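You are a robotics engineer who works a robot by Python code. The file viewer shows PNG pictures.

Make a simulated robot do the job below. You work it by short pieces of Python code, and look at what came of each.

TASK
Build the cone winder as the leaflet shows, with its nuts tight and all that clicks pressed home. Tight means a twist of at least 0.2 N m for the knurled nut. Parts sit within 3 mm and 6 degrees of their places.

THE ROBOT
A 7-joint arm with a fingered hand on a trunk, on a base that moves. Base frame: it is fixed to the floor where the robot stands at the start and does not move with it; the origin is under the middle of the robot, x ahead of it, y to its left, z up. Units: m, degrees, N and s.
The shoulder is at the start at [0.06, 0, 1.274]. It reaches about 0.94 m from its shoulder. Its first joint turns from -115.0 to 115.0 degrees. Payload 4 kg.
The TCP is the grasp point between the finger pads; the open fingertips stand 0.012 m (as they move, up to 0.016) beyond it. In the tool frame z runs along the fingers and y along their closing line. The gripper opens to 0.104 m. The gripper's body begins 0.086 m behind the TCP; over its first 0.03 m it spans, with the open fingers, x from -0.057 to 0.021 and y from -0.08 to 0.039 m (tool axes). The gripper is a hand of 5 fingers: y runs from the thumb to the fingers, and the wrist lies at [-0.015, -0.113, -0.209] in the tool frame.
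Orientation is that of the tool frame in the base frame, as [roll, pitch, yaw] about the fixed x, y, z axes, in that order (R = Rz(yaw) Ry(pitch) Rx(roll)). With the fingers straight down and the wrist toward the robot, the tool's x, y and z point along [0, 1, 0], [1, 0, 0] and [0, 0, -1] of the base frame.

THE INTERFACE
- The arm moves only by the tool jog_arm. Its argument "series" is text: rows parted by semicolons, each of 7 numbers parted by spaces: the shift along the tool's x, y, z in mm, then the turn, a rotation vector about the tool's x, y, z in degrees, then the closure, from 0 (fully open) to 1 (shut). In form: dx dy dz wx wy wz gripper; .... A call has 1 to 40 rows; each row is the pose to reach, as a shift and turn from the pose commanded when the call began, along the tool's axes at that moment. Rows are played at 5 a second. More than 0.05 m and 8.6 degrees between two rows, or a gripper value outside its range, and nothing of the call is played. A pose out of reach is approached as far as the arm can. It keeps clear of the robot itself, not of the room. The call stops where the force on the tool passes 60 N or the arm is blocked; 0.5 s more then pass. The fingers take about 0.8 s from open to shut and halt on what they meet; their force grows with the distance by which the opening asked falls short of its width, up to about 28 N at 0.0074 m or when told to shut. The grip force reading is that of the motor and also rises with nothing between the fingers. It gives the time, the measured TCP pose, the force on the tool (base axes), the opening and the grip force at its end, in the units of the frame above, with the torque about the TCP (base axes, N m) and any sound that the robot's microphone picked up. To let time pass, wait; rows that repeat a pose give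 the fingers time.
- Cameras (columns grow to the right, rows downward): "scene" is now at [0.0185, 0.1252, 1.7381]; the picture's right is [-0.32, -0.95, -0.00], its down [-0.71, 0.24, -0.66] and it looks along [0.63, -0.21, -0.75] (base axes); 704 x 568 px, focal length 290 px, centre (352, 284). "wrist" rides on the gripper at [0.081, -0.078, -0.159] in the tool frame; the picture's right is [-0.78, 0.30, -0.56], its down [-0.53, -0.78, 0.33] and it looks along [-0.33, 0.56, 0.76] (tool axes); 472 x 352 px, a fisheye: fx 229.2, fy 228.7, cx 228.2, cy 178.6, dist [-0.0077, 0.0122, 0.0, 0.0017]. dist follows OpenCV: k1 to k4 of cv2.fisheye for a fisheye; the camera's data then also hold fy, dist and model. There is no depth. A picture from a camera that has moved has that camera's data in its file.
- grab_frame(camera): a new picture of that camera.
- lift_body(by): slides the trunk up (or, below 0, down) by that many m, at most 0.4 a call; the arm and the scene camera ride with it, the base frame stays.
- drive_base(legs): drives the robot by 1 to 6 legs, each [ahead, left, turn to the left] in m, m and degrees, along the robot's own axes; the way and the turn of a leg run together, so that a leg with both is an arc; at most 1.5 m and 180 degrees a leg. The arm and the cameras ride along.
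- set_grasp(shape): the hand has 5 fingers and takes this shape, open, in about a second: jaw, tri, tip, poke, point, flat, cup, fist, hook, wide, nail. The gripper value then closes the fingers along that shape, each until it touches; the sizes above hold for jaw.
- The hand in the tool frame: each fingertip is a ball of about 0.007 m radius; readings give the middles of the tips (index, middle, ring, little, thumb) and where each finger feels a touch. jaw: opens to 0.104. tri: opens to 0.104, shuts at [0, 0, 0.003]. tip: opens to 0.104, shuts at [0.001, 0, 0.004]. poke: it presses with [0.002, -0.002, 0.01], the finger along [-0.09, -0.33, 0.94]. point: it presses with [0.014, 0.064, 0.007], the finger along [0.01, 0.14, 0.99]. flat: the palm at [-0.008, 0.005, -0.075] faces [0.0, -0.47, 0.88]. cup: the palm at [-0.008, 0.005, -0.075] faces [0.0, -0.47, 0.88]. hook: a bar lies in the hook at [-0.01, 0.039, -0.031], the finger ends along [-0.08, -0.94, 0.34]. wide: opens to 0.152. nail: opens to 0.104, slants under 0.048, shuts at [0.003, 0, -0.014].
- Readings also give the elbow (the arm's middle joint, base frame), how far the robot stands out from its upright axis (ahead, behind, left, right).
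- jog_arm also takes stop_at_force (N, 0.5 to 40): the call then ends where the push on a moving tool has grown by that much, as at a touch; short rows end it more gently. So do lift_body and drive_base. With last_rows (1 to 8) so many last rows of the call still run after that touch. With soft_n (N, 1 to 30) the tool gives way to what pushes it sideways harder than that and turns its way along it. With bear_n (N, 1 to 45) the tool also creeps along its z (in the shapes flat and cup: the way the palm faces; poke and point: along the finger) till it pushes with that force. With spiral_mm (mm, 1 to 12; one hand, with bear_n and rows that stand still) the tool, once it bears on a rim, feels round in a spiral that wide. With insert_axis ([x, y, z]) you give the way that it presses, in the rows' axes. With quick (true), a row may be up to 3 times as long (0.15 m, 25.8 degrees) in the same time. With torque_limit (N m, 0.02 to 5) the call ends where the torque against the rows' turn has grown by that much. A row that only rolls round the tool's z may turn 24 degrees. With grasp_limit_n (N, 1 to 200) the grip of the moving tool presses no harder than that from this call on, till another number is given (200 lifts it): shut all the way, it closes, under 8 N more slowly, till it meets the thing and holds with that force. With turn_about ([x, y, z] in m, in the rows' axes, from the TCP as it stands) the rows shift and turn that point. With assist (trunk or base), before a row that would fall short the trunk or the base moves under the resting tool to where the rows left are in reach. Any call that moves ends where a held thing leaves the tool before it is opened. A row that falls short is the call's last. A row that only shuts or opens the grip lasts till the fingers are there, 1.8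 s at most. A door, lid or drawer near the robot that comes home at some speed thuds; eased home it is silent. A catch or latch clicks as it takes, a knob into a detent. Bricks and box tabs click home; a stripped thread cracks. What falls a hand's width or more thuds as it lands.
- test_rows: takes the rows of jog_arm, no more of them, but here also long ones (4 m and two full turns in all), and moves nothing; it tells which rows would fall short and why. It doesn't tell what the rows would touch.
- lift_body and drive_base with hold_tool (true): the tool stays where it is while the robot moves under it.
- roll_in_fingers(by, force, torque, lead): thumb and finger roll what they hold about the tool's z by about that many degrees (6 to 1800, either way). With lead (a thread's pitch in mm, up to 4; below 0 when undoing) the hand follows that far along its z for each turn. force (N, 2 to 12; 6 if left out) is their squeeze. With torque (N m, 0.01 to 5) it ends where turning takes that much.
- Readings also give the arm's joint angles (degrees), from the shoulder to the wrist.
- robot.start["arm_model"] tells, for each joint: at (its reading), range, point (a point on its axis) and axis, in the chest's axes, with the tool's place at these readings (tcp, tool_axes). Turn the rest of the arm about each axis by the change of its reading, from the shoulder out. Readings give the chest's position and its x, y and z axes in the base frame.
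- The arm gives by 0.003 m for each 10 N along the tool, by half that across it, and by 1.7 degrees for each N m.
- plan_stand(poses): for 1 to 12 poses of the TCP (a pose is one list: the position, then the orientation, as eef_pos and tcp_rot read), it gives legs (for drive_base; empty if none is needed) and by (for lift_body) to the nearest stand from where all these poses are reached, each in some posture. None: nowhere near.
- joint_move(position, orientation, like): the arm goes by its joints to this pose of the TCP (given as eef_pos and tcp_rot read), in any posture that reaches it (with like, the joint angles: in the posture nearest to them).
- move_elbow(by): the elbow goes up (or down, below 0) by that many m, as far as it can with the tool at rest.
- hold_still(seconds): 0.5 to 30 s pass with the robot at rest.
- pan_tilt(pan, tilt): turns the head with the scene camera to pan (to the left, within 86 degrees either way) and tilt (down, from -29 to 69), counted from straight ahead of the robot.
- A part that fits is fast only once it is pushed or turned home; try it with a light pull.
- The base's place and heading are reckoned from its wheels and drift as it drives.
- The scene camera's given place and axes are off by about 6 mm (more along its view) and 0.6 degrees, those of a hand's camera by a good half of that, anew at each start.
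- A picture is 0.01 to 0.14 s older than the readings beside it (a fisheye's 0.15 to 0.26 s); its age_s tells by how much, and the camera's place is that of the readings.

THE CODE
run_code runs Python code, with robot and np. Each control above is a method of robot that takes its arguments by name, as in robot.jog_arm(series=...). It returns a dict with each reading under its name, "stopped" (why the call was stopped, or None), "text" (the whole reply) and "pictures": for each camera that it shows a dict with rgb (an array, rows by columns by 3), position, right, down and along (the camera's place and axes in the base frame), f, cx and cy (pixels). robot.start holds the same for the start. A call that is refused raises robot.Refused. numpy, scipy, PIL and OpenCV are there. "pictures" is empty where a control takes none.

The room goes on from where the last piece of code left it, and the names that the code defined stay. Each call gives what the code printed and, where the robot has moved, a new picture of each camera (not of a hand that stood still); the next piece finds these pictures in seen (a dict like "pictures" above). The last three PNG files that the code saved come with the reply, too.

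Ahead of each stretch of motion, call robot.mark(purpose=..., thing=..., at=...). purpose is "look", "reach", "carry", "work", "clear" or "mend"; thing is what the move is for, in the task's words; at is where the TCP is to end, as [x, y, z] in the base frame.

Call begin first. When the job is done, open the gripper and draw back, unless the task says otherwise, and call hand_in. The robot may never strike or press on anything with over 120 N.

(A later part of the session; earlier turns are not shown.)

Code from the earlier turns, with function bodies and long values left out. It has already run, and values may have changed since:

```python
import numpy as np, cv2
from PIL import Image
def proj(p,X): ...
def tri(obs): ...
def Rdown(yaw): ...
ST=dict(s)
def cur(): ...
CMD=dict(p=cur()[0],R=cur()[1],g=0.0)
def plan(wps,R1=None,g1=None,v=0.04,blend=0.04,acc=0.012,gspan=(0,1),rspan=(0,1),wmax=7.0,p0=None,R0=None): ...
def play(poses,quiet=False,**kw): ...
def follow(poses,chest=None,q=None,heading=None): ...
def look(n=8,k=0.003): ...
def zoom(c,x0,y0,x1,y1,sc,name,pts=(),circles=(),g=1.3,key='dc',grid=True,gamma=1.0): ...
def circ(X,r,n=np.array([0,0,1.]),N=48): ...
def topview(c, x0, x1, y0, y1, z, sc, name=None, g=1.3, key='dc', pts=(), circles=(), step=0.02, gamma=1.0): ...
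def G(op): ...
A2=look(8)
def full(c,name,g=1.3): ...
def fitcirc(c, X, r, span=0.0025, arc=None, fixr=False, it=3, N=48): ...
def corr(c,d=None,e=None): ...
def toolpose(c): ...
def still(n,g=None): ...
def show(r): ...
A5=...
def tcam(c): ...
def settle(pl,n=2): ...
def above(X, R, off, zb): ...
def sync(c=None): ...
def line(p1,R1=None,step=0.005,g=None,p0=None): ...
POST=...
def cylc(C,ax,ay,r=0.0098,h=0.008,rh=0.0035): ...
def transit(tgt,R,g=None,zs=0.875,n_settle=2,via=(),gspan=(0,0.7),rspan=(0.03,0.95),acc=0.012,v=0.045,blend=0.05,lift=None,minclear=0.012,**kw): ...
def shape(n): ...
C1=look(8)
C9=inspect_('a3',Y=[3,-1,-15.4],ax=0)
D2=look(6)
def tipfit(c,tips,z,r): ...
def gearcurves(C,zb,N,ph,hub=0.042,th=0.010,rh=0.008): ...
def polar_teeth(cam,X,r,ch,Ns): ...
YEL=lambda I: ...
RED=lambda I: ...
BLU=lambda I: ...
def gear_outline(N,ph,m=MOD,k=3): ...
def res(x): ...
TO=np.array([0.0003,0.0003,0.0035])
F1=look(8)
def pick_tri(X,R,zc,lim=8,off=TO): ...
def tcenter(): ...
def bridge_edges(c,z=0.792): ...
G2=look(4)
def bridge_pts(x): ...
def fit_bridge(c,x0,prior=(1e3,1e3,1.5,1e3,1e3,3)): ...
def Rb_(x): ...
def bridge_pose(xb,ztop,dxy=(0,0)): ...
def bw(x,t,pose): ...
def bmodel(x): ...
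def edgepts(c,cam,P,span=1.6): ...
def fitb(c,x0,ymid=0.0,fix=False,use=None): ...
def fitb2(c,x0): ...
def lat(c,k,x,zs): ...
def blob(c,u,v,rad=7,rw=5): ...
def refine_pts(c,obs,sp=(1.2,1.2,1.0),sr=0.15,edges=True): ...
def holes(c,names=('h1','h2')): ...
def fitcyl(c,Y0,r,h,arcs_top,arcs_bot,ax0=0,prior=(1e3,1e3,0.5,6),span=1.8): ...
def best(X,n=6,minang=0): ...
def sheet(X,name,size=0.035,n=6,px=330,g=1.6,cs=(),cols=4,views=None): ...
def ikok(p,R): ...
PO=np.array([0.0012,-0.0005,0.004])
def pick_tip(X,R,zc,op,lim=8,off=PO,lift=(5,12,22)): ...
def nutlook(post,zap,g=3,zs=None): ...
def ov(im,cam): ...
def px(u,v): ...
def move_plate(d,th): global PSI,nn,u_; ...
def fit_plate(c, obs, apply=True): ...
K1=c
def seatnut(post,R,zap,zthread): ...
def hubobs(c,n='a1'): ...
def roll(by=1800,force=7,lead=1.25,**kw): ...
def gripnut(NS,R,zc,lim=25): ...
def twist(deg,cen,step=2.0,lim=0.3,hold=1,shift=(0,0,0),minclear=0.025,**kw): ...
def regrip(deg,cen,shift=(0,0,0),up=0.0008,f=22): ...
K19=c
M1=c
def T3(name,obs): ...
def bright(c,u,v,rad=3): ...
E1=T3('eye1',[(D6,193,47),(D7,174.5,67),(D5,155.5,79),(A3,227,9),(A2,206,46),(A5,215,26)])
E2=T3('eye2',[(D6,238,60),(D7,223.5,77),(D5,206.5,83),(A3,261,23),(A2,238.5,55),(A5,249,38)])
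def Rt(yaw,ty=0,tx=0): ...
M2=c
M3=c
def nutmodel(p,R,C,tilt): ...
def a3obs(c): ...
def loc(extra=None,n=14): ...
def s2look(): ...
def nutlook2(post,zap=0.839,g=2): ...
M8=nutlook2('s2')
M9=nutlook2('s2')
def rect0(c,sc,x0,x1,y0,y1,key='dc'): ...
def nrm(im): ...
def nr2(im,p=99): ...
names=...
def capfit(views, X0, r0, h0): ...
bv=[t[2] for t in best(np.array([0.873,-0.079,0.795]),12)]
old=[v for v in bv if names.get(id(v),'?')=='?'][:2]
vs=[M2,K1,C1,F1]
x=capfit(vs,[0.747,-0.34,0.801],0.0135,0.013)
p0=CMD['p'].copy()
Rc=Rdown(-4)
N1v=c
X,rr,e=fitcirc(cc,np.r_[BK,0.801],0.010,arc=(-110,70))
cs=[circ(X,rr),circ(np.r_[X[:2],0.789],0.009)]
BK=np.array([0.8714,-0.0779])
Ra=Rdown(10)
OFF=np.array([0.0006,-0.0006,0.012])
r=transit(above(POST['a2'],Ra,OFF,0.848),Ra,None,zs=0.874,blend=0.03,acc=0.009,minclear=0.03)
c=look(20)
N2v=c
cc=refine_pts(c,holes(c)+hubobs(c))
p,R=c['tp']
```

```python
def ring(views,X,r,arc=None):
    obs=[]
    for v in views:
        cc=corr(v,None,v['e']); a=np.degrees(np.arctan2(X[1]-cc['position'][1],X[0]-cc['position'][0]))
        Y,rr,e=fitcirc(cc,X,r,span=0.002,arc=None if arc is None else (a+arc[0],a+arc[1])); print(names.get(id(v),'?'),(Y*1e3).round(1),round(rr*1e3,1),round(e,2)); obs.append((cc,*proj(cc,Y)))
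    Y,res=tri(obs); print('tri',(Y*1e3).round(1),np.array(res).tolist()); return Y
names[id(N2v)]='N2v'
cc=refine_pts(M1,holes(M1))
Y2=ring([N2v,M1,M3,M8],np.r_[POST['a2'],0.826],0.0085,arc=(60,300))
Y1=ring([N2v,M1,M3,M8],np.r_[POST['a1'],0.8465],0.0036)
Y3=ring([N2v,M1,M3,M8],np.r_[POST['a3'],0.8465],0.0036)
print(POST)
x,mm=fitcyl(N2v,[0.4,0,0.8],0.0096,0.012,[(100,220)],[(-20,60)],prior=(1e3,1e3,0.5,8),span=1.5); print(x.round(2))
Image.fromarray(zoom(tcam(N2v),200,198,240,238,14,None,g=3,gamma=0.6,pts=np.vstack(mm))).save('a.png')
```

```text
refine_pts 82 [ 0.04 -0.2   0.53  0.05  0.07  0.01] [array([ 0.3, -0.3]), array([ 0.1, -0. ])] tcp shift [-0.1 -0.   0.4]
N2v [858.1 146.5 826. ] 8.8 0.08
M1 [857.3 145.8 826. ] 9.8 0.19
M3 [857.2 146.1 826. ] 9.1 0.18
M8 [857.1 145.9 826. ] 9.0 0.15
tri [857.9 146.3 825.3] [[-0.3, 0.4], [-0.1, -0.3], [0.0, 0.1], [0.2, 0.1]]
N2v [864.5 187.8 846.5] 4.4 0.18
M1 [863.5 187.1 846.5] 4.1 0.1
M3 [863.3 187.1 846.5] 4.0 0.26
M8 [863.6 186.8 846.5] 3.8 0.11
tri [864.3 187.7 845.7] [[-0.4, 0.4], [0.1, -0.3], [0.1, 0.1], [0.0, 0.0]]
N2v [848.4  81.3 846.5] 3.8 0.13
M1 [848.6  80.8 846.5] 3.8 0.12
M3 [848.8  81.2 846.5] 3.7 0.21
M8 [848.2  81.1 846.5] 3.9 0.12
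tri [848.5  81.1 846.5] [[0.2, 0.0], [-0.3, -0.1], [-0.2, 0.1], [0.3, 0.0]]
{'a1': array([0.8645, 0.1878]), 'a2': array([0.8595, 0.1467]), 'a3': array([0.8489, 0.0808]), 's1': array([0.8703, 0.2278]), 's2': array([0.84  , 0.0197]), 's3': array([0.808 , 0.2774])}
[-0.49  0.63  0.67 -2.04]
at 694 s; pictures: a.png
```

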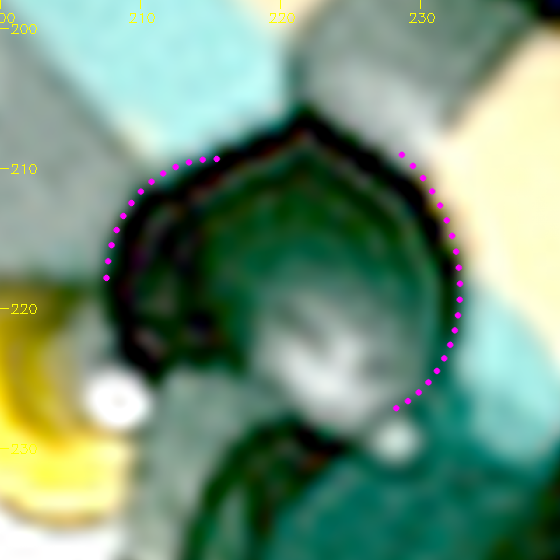

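```python
POST['a2']=np.array([0.8581,0.1464]); POST['a1']=np.array([0.8643,0.1877]); POST['a3']=np.array([0.8486,0.0811])
OFF=np.array([0.0,0.0005,0.0127])
def put(post,R,zhover,zend,f=3,extra=hubobs,step=0.002,tol=0.0005):
    X=POST[post] if isinstance(post,str) else post
    r=play(settle(line(above(X,R,OFF,zhover),R,0.005),2),quiet=True)
    c,cc=loc(extra); err=CMD['p']+CMD['R']@OFF-np.r_[X,zhover]; print('err',(err*1e3).round(1))
    p1=above(X,R,OFF,min(zhover,zhover+err[2])-0.001); p2=above(X,R,OFF,zend)
    p1[:2]+=0.25*err[:2]; p2[:2]+=0.25*err[:2]      # the arm overshoots small steps
    r=play([(p1,R,1.0)]+line(p2,R,step,p0=p1)+[(p2,R,1.0)],stop_at_force=f); show(r); print('bottom',(cur()[0]+R@OFF)[2]); return r
CMD['p'],CMD['R']=N2v['tp'][0].copy(),N2v['tp'][1].copy()
r=put('a2',Ra,0.840,0.826)
def hlook(post,zs,g=2.5,model=(),win=(180,185,250,255),sc=10,extra=hubobs):
    X=POST[post] if isinstance(post,str) else post
    c=look(16); cc=refine_pts(c,holes(c)+extra(c)); p,R=c['tp']; print('tip err',((p+R@OFF-np.r_[X,0])*1e3).round(1))
    Image.fromarray(np.hstack([zoom(cc,*win,sc,None,g=g,gamma=0.7),zoom(cc,*win,sc,None,g=g,gamma=0.7,circles=[circ(np.r_[X,z],r_) for z,r_ in zs]+[p+v@R.T for v in model])])).save('a.png'); return c
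N3v=hlook('a2',[(0.8255,0.0085)],model=cylc([-0.3,0.6,0.7],0,0,r=0.0096,h=0.012,rh=0.003))
```

```text
refine_pts 9 [ 0.85 -1.26  0.48 -0.06 -0.   -0.12] [array([-0. , -0.3]), array([0.2, 0.3]), array([-0.4, -0.8])] tcp shift [ 0.7 -1.6  0.5]
err [-0.7 -0.4 -0.9]
{'stopped': None, 'clock': 696.8, 'eef_pos': [0.8583, 0.1464, 0.8393], 'tcp_rot': [-179.6, -0.3, 100.1], 'contact_force': [-0.4, -1.0, 1.2], 'torque': [-0.01, -0.01, 0.05], 'opening': 0.0182, 'gripper_force': 7.9}
fingertips: [[0.0014, 0.0138, 0.0028], [-0.0075, -0.0021, -0.0583], [-0.0259, -0.0046, -0.0653], [-0.0363, -0.0058, -0.0707], [-0.0001, -0.0124, 0.0017]]
touch: [[0.0013, 0.0127, 0.0028], -, -, -, [-0.0002, -0.0099, 0.0024]]
joint angles: [-31.7, 78.4, -9.6, 45.4, -4.9, 21.3, 23.4]
bottom 0.8266
refine_pts 25 [ 1.12  1.36 -0.4  -0.28  0.16 -0.18] [array([-0. , -0.5]), array([ 0., -0.]), array([-0.3, -0.8])] tcp shift [ 0.5  0.3 -0.3]
tip err [ -0.3   0.1 827.6]
at 697 s; pictures: scene, wrist, a.png
```

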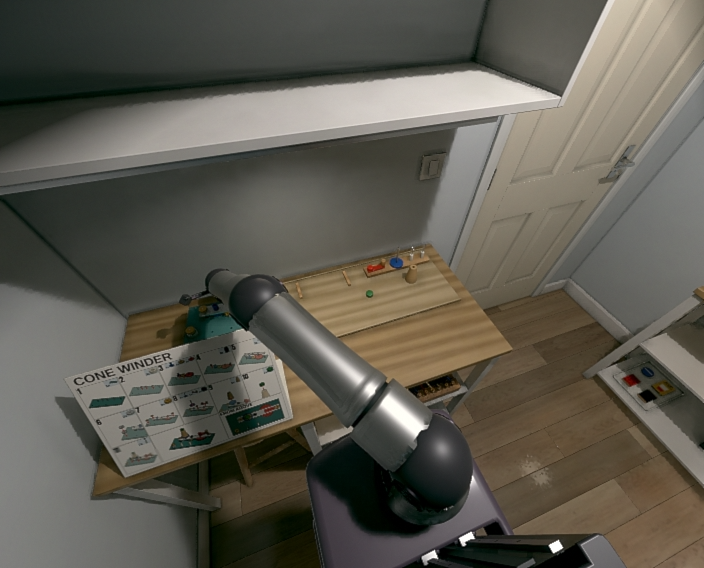

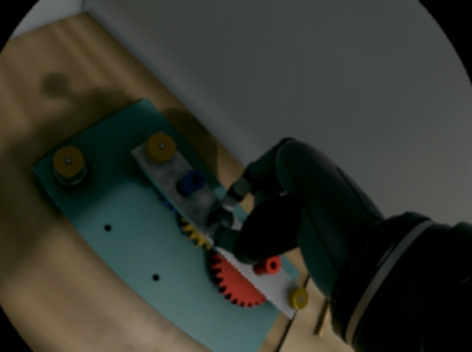

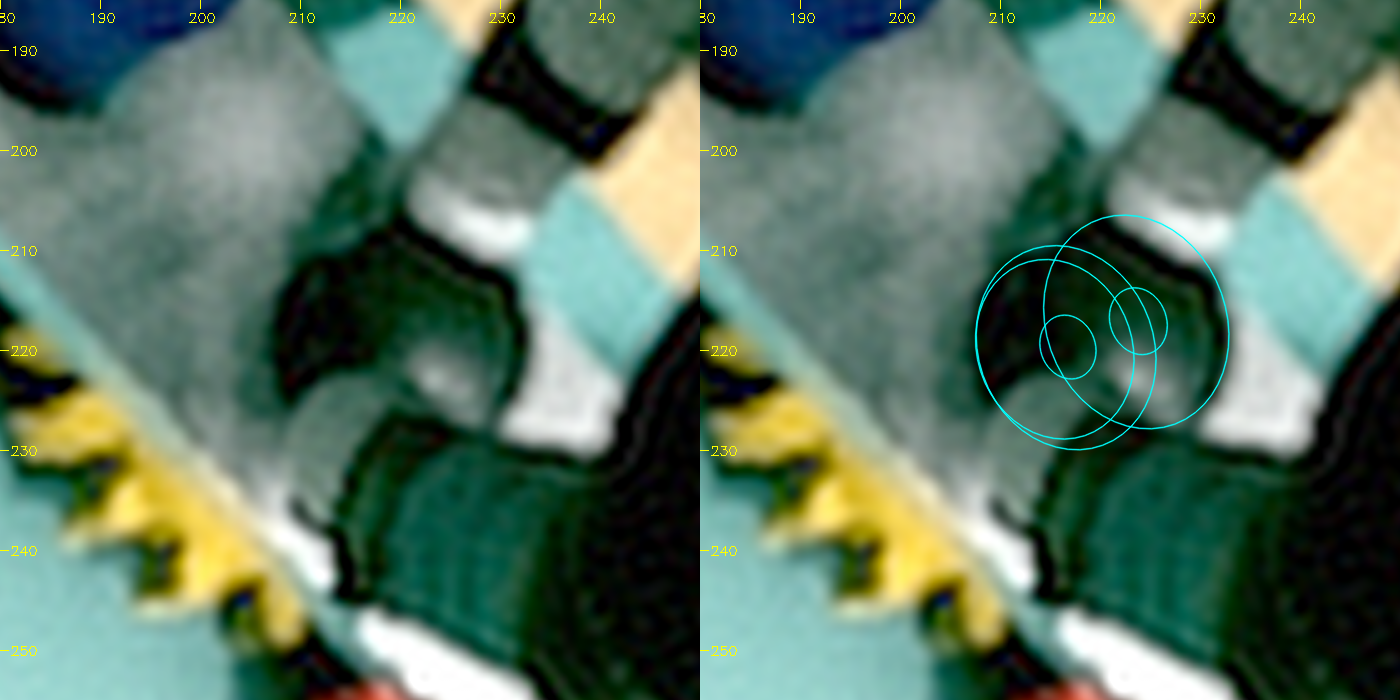

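```python
robot.mark(purpose='work',thing='black cap',at=[0.858,0.146,0.85])
CMD['p'],CMD['R']=N3v['tp'][0].copy(),Ra.copy()
PT=np.array([0.0005,-0.001,0.0095])   # where the shut tips bear
def press(X,R,ztop,f=22,op=0.03,depth=0.013,pt=PT,up=0.006):
    p0=CMD['p'].copy(); h=above(X,R,pt,ztop+up)
    pl=[(p0,CMD['R'].copy(),G(op)),((p0+h)/2,R,G(op)),(h,R,G(op)),(h,R,1.0)]
    r=play(pl,quiet=True,grasp_limit_n=8); print(r['eef_pos'],r['fingertips'],r.get('touch'))
    r=play(line(above(X,R,pt,ztop-depth),R,0.002),stop_at_force=f); print(r['text']); return r
r=press(POST['a2'],Ra,0.842)
N4v=hlook('a2',[(0.8255,0.0085)])
```

```text
[0.8594, 0.1462, 0.8557] [[0.0009, 0.0022, 0.004], [-0.0094, -0.0037, -0.0492], [-0.0251, -0.0072, -0.0569], [-0.0368, -0.0073, -0.0635], [-0.0002, -0.0085, 0.0024]] None
{'stopped': "stopped in row 10: the force on the tool changed by as much as was asked; the commanded pose now lies on the row's line, as far along as the tool got", 'clock': 703.3, 'eef_pos': [0.8625, 0.1479, 0.8532], 'tcp_rot': [-179.8, -0.3, 100.2], 'contact_force': [-1.0, -1.3, 4.8], 'torque': [-0.01, 0.1, 0.04], 'opening': 0.0, 'gripper_force': 4.1}
clock: 703.3
eef_pos: [0.8625, 0.1479, 0.8532]
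tcp_rot: [-179.8, -0.3, 100.2]
contact_force: [-1.0, -1.3, 4.8]
torque: [-0.01, 0.1, 0.04]
opening: 0.0
gripper_force: 4.1
shape: tip
fingertips: [[0.0032, 0.0013, 0.0032], [-0.0084, -0.0034, -0.0552], [-0.0248, -0.0059, -0.0617], [-0.0364, -0.0076, -0.0681], [-0.0024, -0.0101, 0.0037]]
joint angles: [-31.3, 77.6, -9.1, 44.5, -4.9, 22.7, 22.6]
elbow: [0.4705, 0.0057, 1.2478]
joints allow a turn about the tool's z of: [40.0, -60.0]
trunk travel left (down, up): [-0.753, 0.237]
robot x, y, heading: [0.1084, -0.1515, -3.0]
stands out: [0.779, 0.276, 0.373, 0.276]
chest position: [0.1132, -0.1495, 1.1719]
chest axes: [[0.9983, -0.058, -0.0016], [0.058, 0.9983, -0.0015], [0.0017, 0.0014, 1.0]]
head pan, tilt: [-18.8, 48.4]
heard: snap
stopped in row 10: the force on the tool changed by as much as was asked; the commanded pose now lies on the row's line, as far along as the tool got
refine_pts 20 [-0.2   0.8   1.54 -0.14  0.08 -0.02] [array([ 0. , -0.2]), array([-0.1,  0. ]), array([-0.2, -0.2])] tcp shift [-0.5  0.4  1.6]
tip err [  4.1   1.2 841.2]
at 711 s; pictures: scene, wrist, a.png
```

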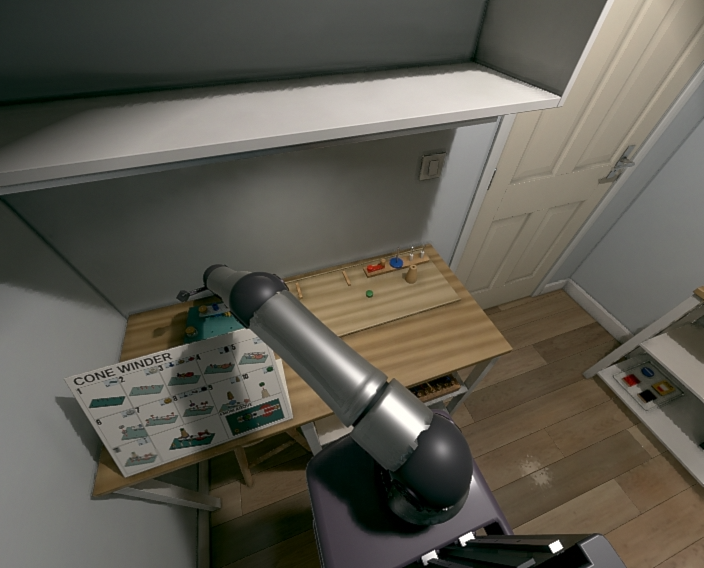

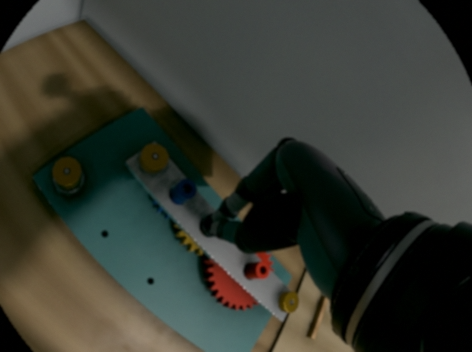

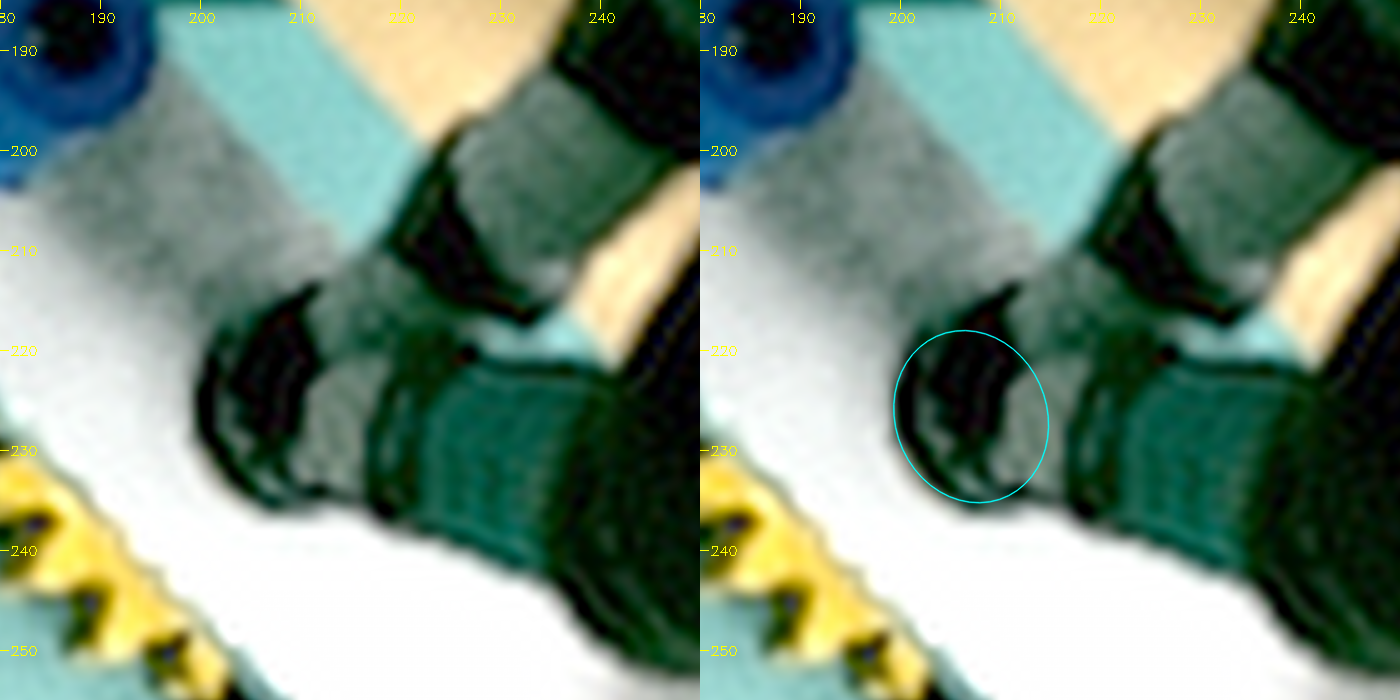

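```python
vs=[K1,A2,F1,G2,M2,A5]
obs=[]
X0=tri([(corr(v),u,w) for v,u,w in ((A2,37,66),(F1,186,116),(G2,277,89),(M2,228.5,115),(K1,186,183))])[0]; print(X0)
for v in vs:
    cc=corr(v); a=np.degrees(np.arctan2(X0[1]-cc['position'][1],X0[0]-cc['position'][0])); Y,rr,e=fitcirc(cc,X0,0.0115,arc=(a-100,a+100)); print(names.get(id(v)),(Y*1e3).round(1),round(rr*1e3,1),round(e,2)); obs.append((cc,*proj(cc,Y)))
BOSS,res=tri(obs); print(BOSS,res)
HT=tri([(corr(v),u,w) for v,u,w in ((A2,87,50),(F1,238,117),(G2,318,110),(K1,231,140),(C1,51,39))]); print(HT); HT=HT[0]
def box(c0,c1,w,z): d=(c1-c0)/np.linalg.norm(c1-c0); n=np.array([-d[1],d[0]]); return np.array([np.r_[c0-d*0.011+n*w,z],np.r_[c1+d*0.009+n*w,z],np.r_[c1+d*0.009-n*w,z],np.r_[c0-d*0.011-n*w,z]])
cs=[circ(BOSS,0.0115),circ(HT,0.009),box(BOSS[:2],HT[:2],0.011,BOSS[2]-0.012),box(BOSS[:2],HT[:2],0.011,BOSS[2]-0.020)]
sheet((BOSS+HT)/2-[0,0,0.012],'a.png',size=0.052,views=vs,px=460,cols=3,cs=cs,g=1.5)
```

```text
[ 0.8508 -0.3922  0.8183]
K1 [ 851.6 -388.3  818.3] 14.7 0.27
A2 [ 854.9 -392.4  818.3] 11.4 0.19
F1 [ 851.8 -390.9  818.3] 11.6 0.11
G2 [ 856.  -393.6  818.3] 11.7 0.09
M2 [ 852.9 -391.   818.3] 11.6 0.32
A5 [ 854.4 -390.1  818.3] 12.1 0.15
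[ 0.8522 -0.391   0.8192] [array([ 1.8, -2.9]), array([-1.7,  1.3]), array([ 0.5, -0.7]), array([-1.4, -0.2]), array([ 0.2, -0.2]), array([0.5, 0.6])]
(array([ 0.8479, -0.4455,  0.8385]), [array([-1.7,  1.6]), array([1.5, 1.8]), array([-0.9, -0.9]), array([ 0. , -2.3]), array([-0.2, -1. ])])
at 711 s; pictures: a.png
```

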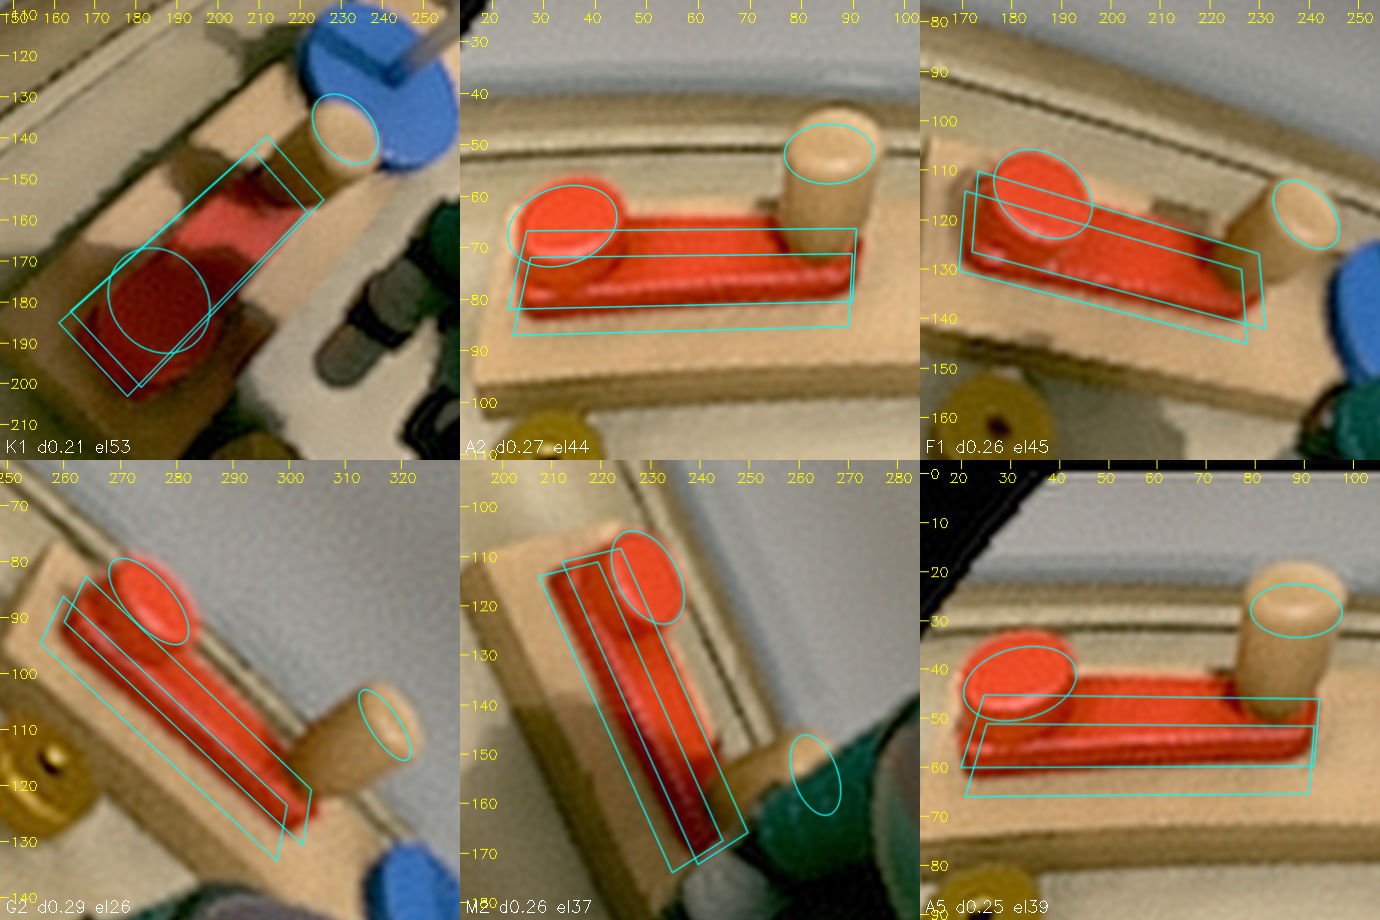

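```python
o=topview(corr(K1),0.80,0.99,-0.68,-0.25,0.785,3,None,g=2.2,gamma=0.8); o2=topview(corr(M1,None,M1['e']),0.82,1.01,-0.1,0.33,0.785,3,None,g=1.6)
Image.fromarray(np.vstack([o[:,:1280],o2[:,:1280]])).save('a.png')
```

```text
at 711 s; pictures: a.png
```

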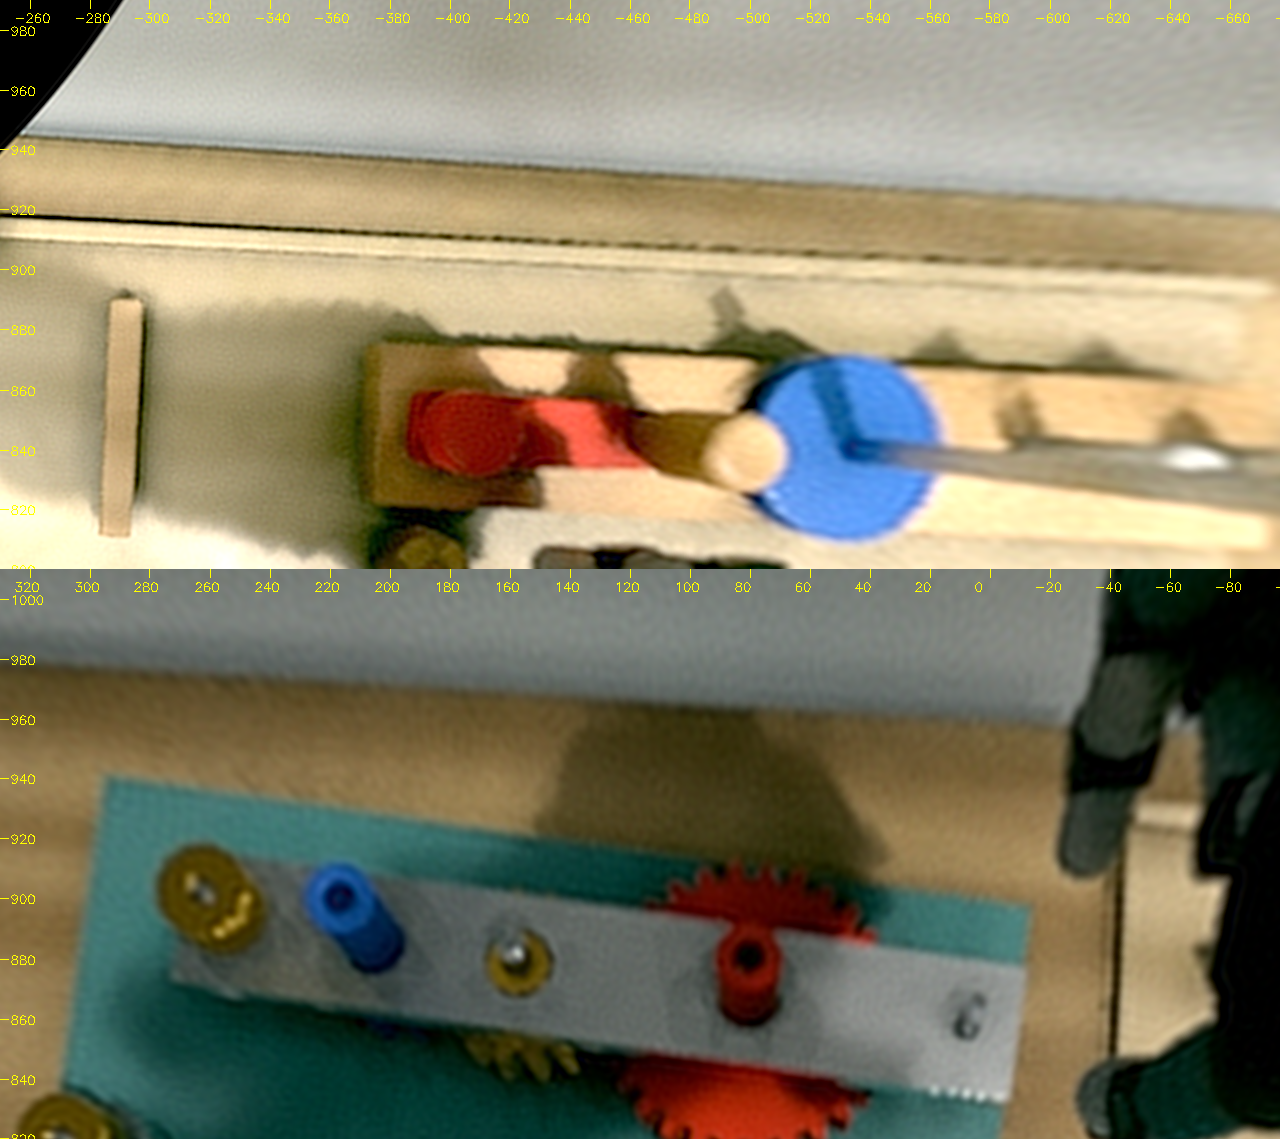

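```python
robot.mark(purpose='clear',thing='black cap',at=[0.85,0.13,0.88])
CMD['p'],CMD['R']=cur(); CMD['R']=Ra
r=play(plan([CMD['p']+[-0.004,-0.004,0.026]],Ra,acc=0.009),quiet=True)
robot.mark(purpose='reach',thing='crank',at=[0.852,-0.391,0.818])
shape('tri'); print(ST['fingertips'])
Rk=Rdown(10); BS=np.array([0.8525,-0.3905])
r=transit(above(BS,Rk,TO,0.842),Rk,G(0.04),zs=0.879,via=[[0.84,-0.1,0.885]],gspan=(0,0.5),blend=0.04,minclear=0.03)
c=look(12); O1=c; cc=corr(c); full(c,'b.png',1.5)
X,rr,e=fitcirc(cc,np.r_[BS,0.820],0.0117,arc=(-110,70)); print(X,rr,e,toolpose(c)[0],cur()[0],ST['fingertips'])
cs=[circ(X,rr),box(X[:2],X[:2]+[-0.0038,-0.055],0.011,0.8095),box(X[:2],X[:2]+[-0.0038,-0.055],0.011,0.803)]
Image.fromarray(np.hstack([zoom(cc,180,190,245,255,10,None,g=2.2,gamma=0.7),zoom(cc,180,190,245,255,10,None,g=2.2,gamma=0.7,circles=cs)])).save('a.png')
```

```text
[[0.0075, 0.0551, 0.0042], [-0.009, 0.0555, 0.0042], [-0.0258, -0.0068, -0.059], [-0.0354, -0.0088, -0.0635], [0.0001, -0.0571, 0.002]]
Traceback (most recent call last):
  File "code31", line 3, in check
    o=follow(poses); d=[arm_clear(P,p,R) for (q,e,P),(p,R,g) in zip(o,poses)]
  File "code8", line 7, in follow
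    q,e,P=ik(p,R,chest,q,heading); out.append((q.copy(),e,P))
          ~~^^^^^^^^^^^^^^^^^^^^^
  File "code5", line 18, in ik
    T,P,A=fk(q,True); e=np.r_[pl-T[:3,3],0.2*Rot.from_matrix(Rl@T[:3,:3].T).as_rotvec()]
          ~~^^^^^^^^
  File "code5", line 8, in fk
    P.append(T[:3,:3]@PT[i]+T[:3,3]); A.append(T[:3,:3]@AX[i])
             ~~~~~~~~^~~~~~
ValueError: matmul: Input operand 1 does not have enough dimensions (has 0, gufunc core with signature (n?,k),(k,m?)->(n?,m?) requires 1)
at 714 s; pictures: scene, wrist
```

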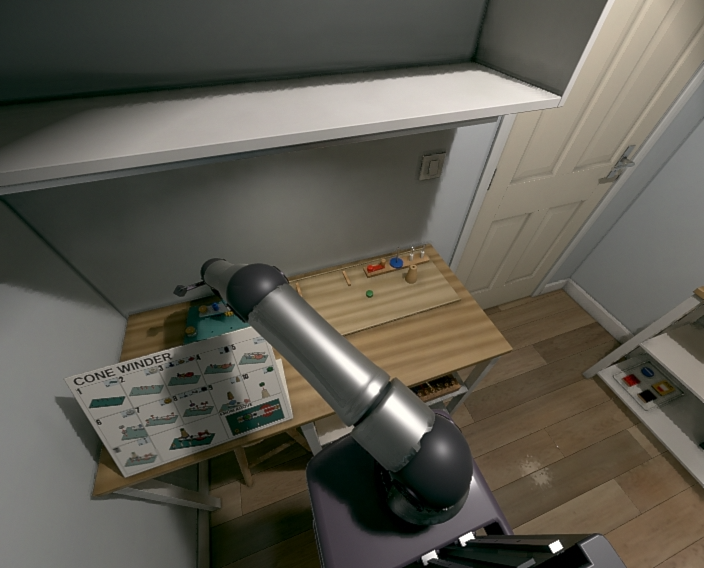

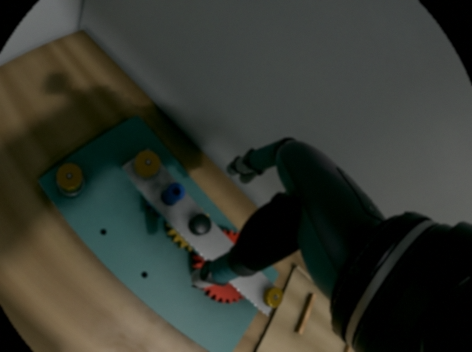

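```python
PRESSPT=np.array([0.0005,-0.001,0.0095]); PT=np.array(robot.start['arm_model']['point'])
o=follow([(cur()[0],cur()[1],0)]); print(np.degrees(o[0][0]).round(1),ST['joint angles'],o[0][1],o[0][2][3],ST['elbow'])
Image.fromarray(zoom(corr(look(12)),130,140,290,320,7,None,g=2,gamma=0.75)).save('a.png')
```

```text
[-30.7  73.8  -8.8  48.2  -4.8  22.7  21.7] [-31.4, 73.5, -9.0, 48.5, -4.9, 22.6, 22.1] 5.0577214478418147e-05 [0.4708 0.0049 1.2699] [0.4672, 0.0031, 1.2714]
at 714 s; pictures: a.png
```

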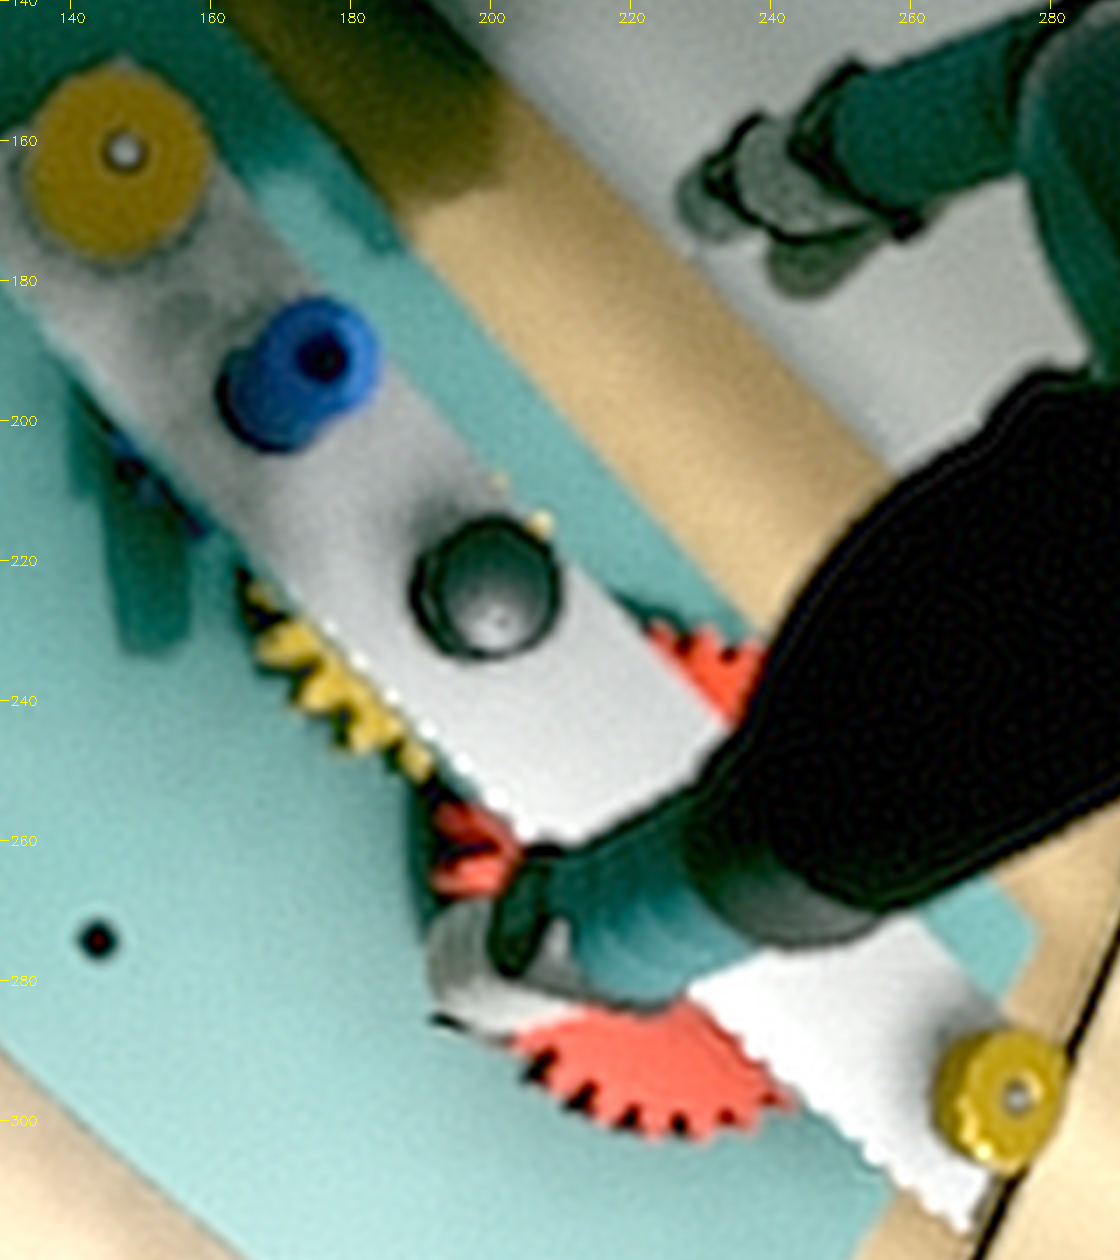

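```python
r=transit(above(BS,Rk,TO,0.842),Rk,G(0.04),zs=0.879,via=[[0.84,-0.1,0.885]],gspan=(0,0.5),blend=0.04,minclear=0.03)
c=look(12); O1=c; cc=corr(c); full(c,'b.png',1.5)
X,rr,e=fitcirc(cc,np.r_[BS,0.820],0.0117,arc=(-110,70)); print(X,rr,e,toolpose(c)[0],cur()[0],ST['fingertips'])
cs=[circ(X,rr),box(X[:2],X[:2]+[-0.0038,-0.055],0.011,0.8095),box(X[:2],X[:2]+[-0.0038,-0.055],0.011,0.803)]
Image.fromarray(np.hstack([zoom(cc,180,190,245,255,10,None,g=2.2,gamma=0.7),zoom(cc,180,190,245,255,10,None,g=2.2,gamma=0.7,circles=cs)])).save('a.png')
```

```text
rows 16 leaflet clear 0.080 ik err 0.0000 q [ 37.  82.  37.  46. -17.  29. -39.]
{'stopped': None, 'clock': 718.2, 'eef_pos': [0.8536, -0.3921, 0.8421], 'tcp_rot': [-179.9, -0.3, 100.2], 'contact_force': [0.5, 0.3, -0.3], 'torque': [0.02, 0.02, 0.02], 'opening': 0.0399, 'gripper_force': 0.0}
[35.6, 82.2, 36.0, 45.5, -14.9, 29.0, -40.2]
[ 0.8503 -0.3913  0.82  ] 0.011881902215823394 0.12839476344917855 [ 0.8532 -0.3923  0.8431] [ 0.8536 -0.3921  0.8421] [[0.0073, 0.0259, 0.0037], [-0.0076, 0.0269, 0.0042], [-0.0249, -0.0071, -0.055], [-0.0361, -0.0084, -0.0616], [-0.0006, -0.027, 0.0032]]
at 718 s; pictures: scene, wrist, b.png, a.png
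```

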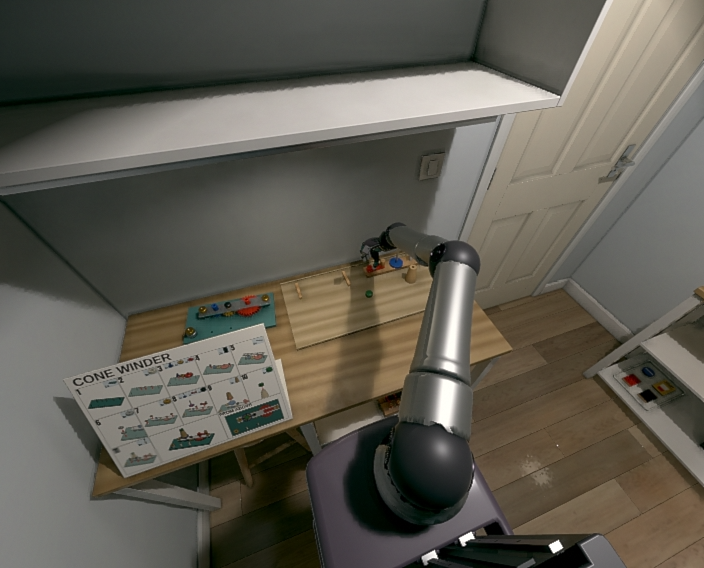

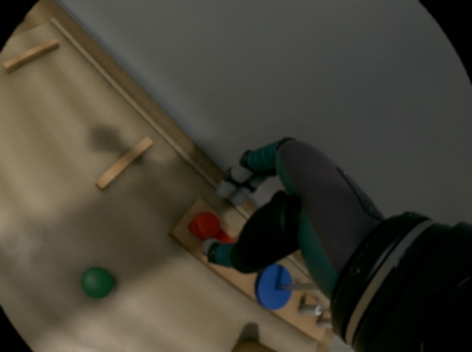

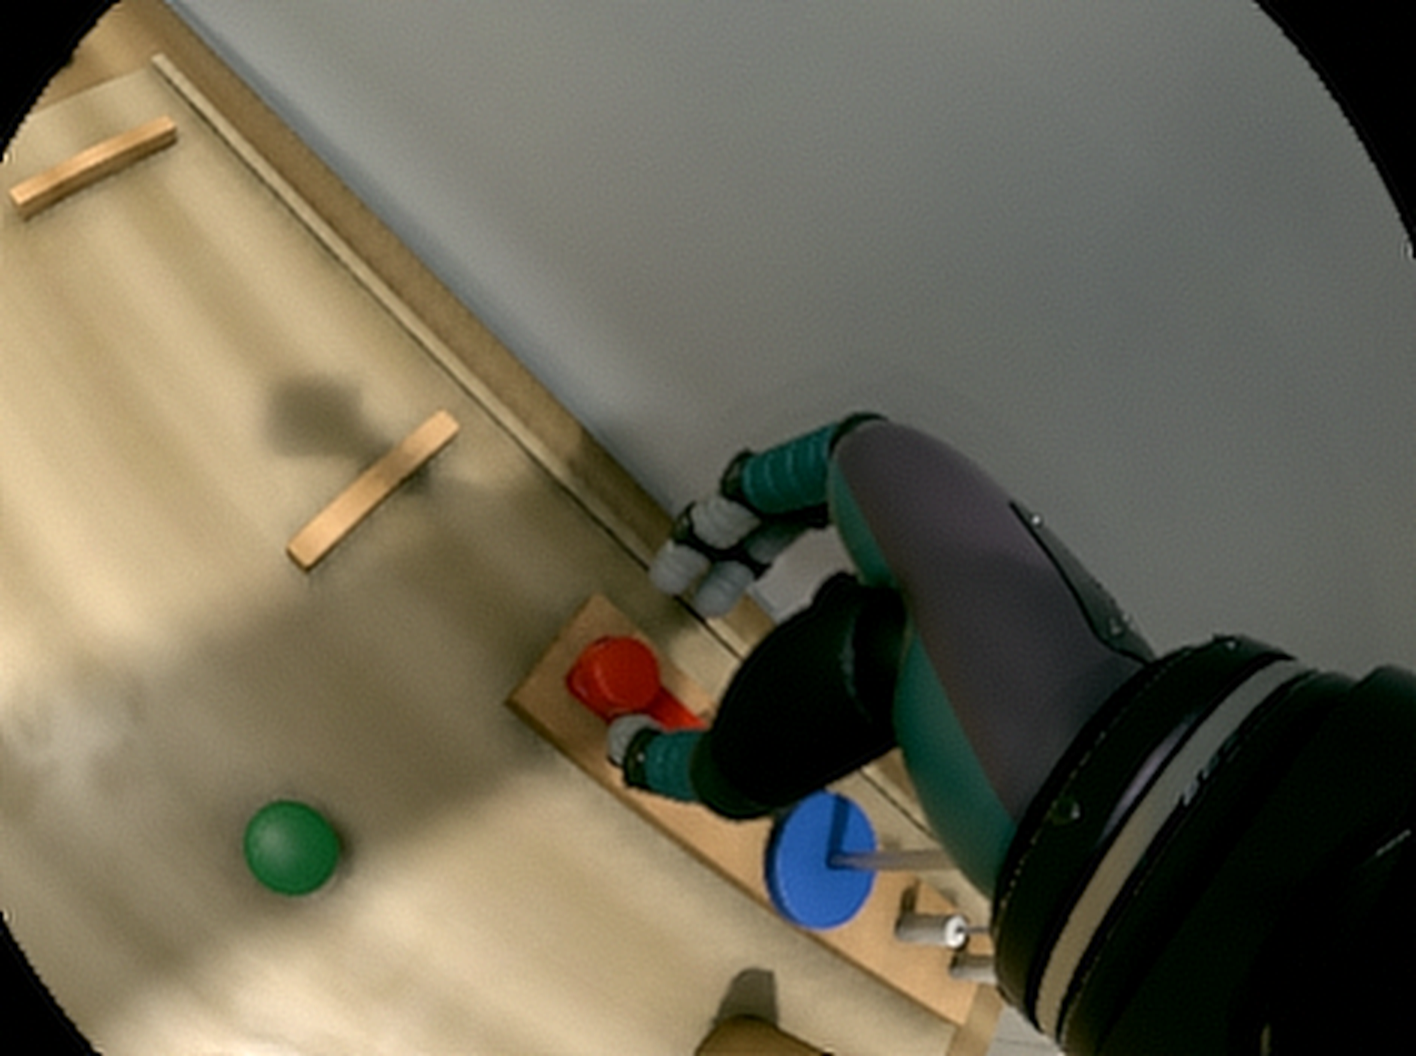

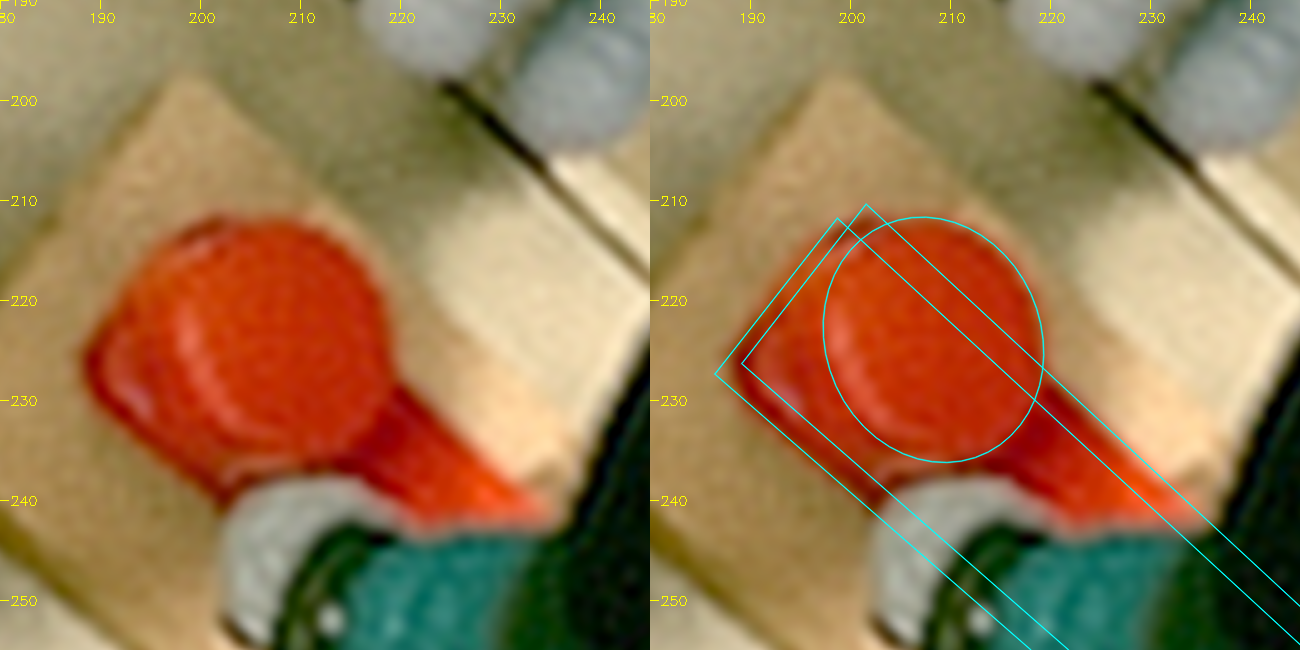

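```python
s=robot.grab_frame(camera='scene'); Image.fromarray(s['pictures']['scene']['rgb']).resize((1408,1136),Image.LANCZOS).save('s.png')
Image.fromarray(np.clip(O1['avg'],0,255).astype('uint8')).resize((1416,1056),Image.LANCZOS).save('w.png')
print(cur(), toolpose(O1))
```

```text
(array([ 0.8536, -0.3921,  0.8421]), array([[-0.1771,  0.9842, -0.0026],
       [ 0.9842,  0.1771,  0.0048],
       [ 0.0052, -0.0017, -1.    ]])) (array([ 0.8532, -0.3923,  0.8431]), array([[-0.1764,  0.9843, -0.0009],
       [ 0.9843,  0.1764,  0.005 ],
       [ 0.0051,  0.    , -1.    ]]))
at 718 s; pictures: s.png, w.png
```

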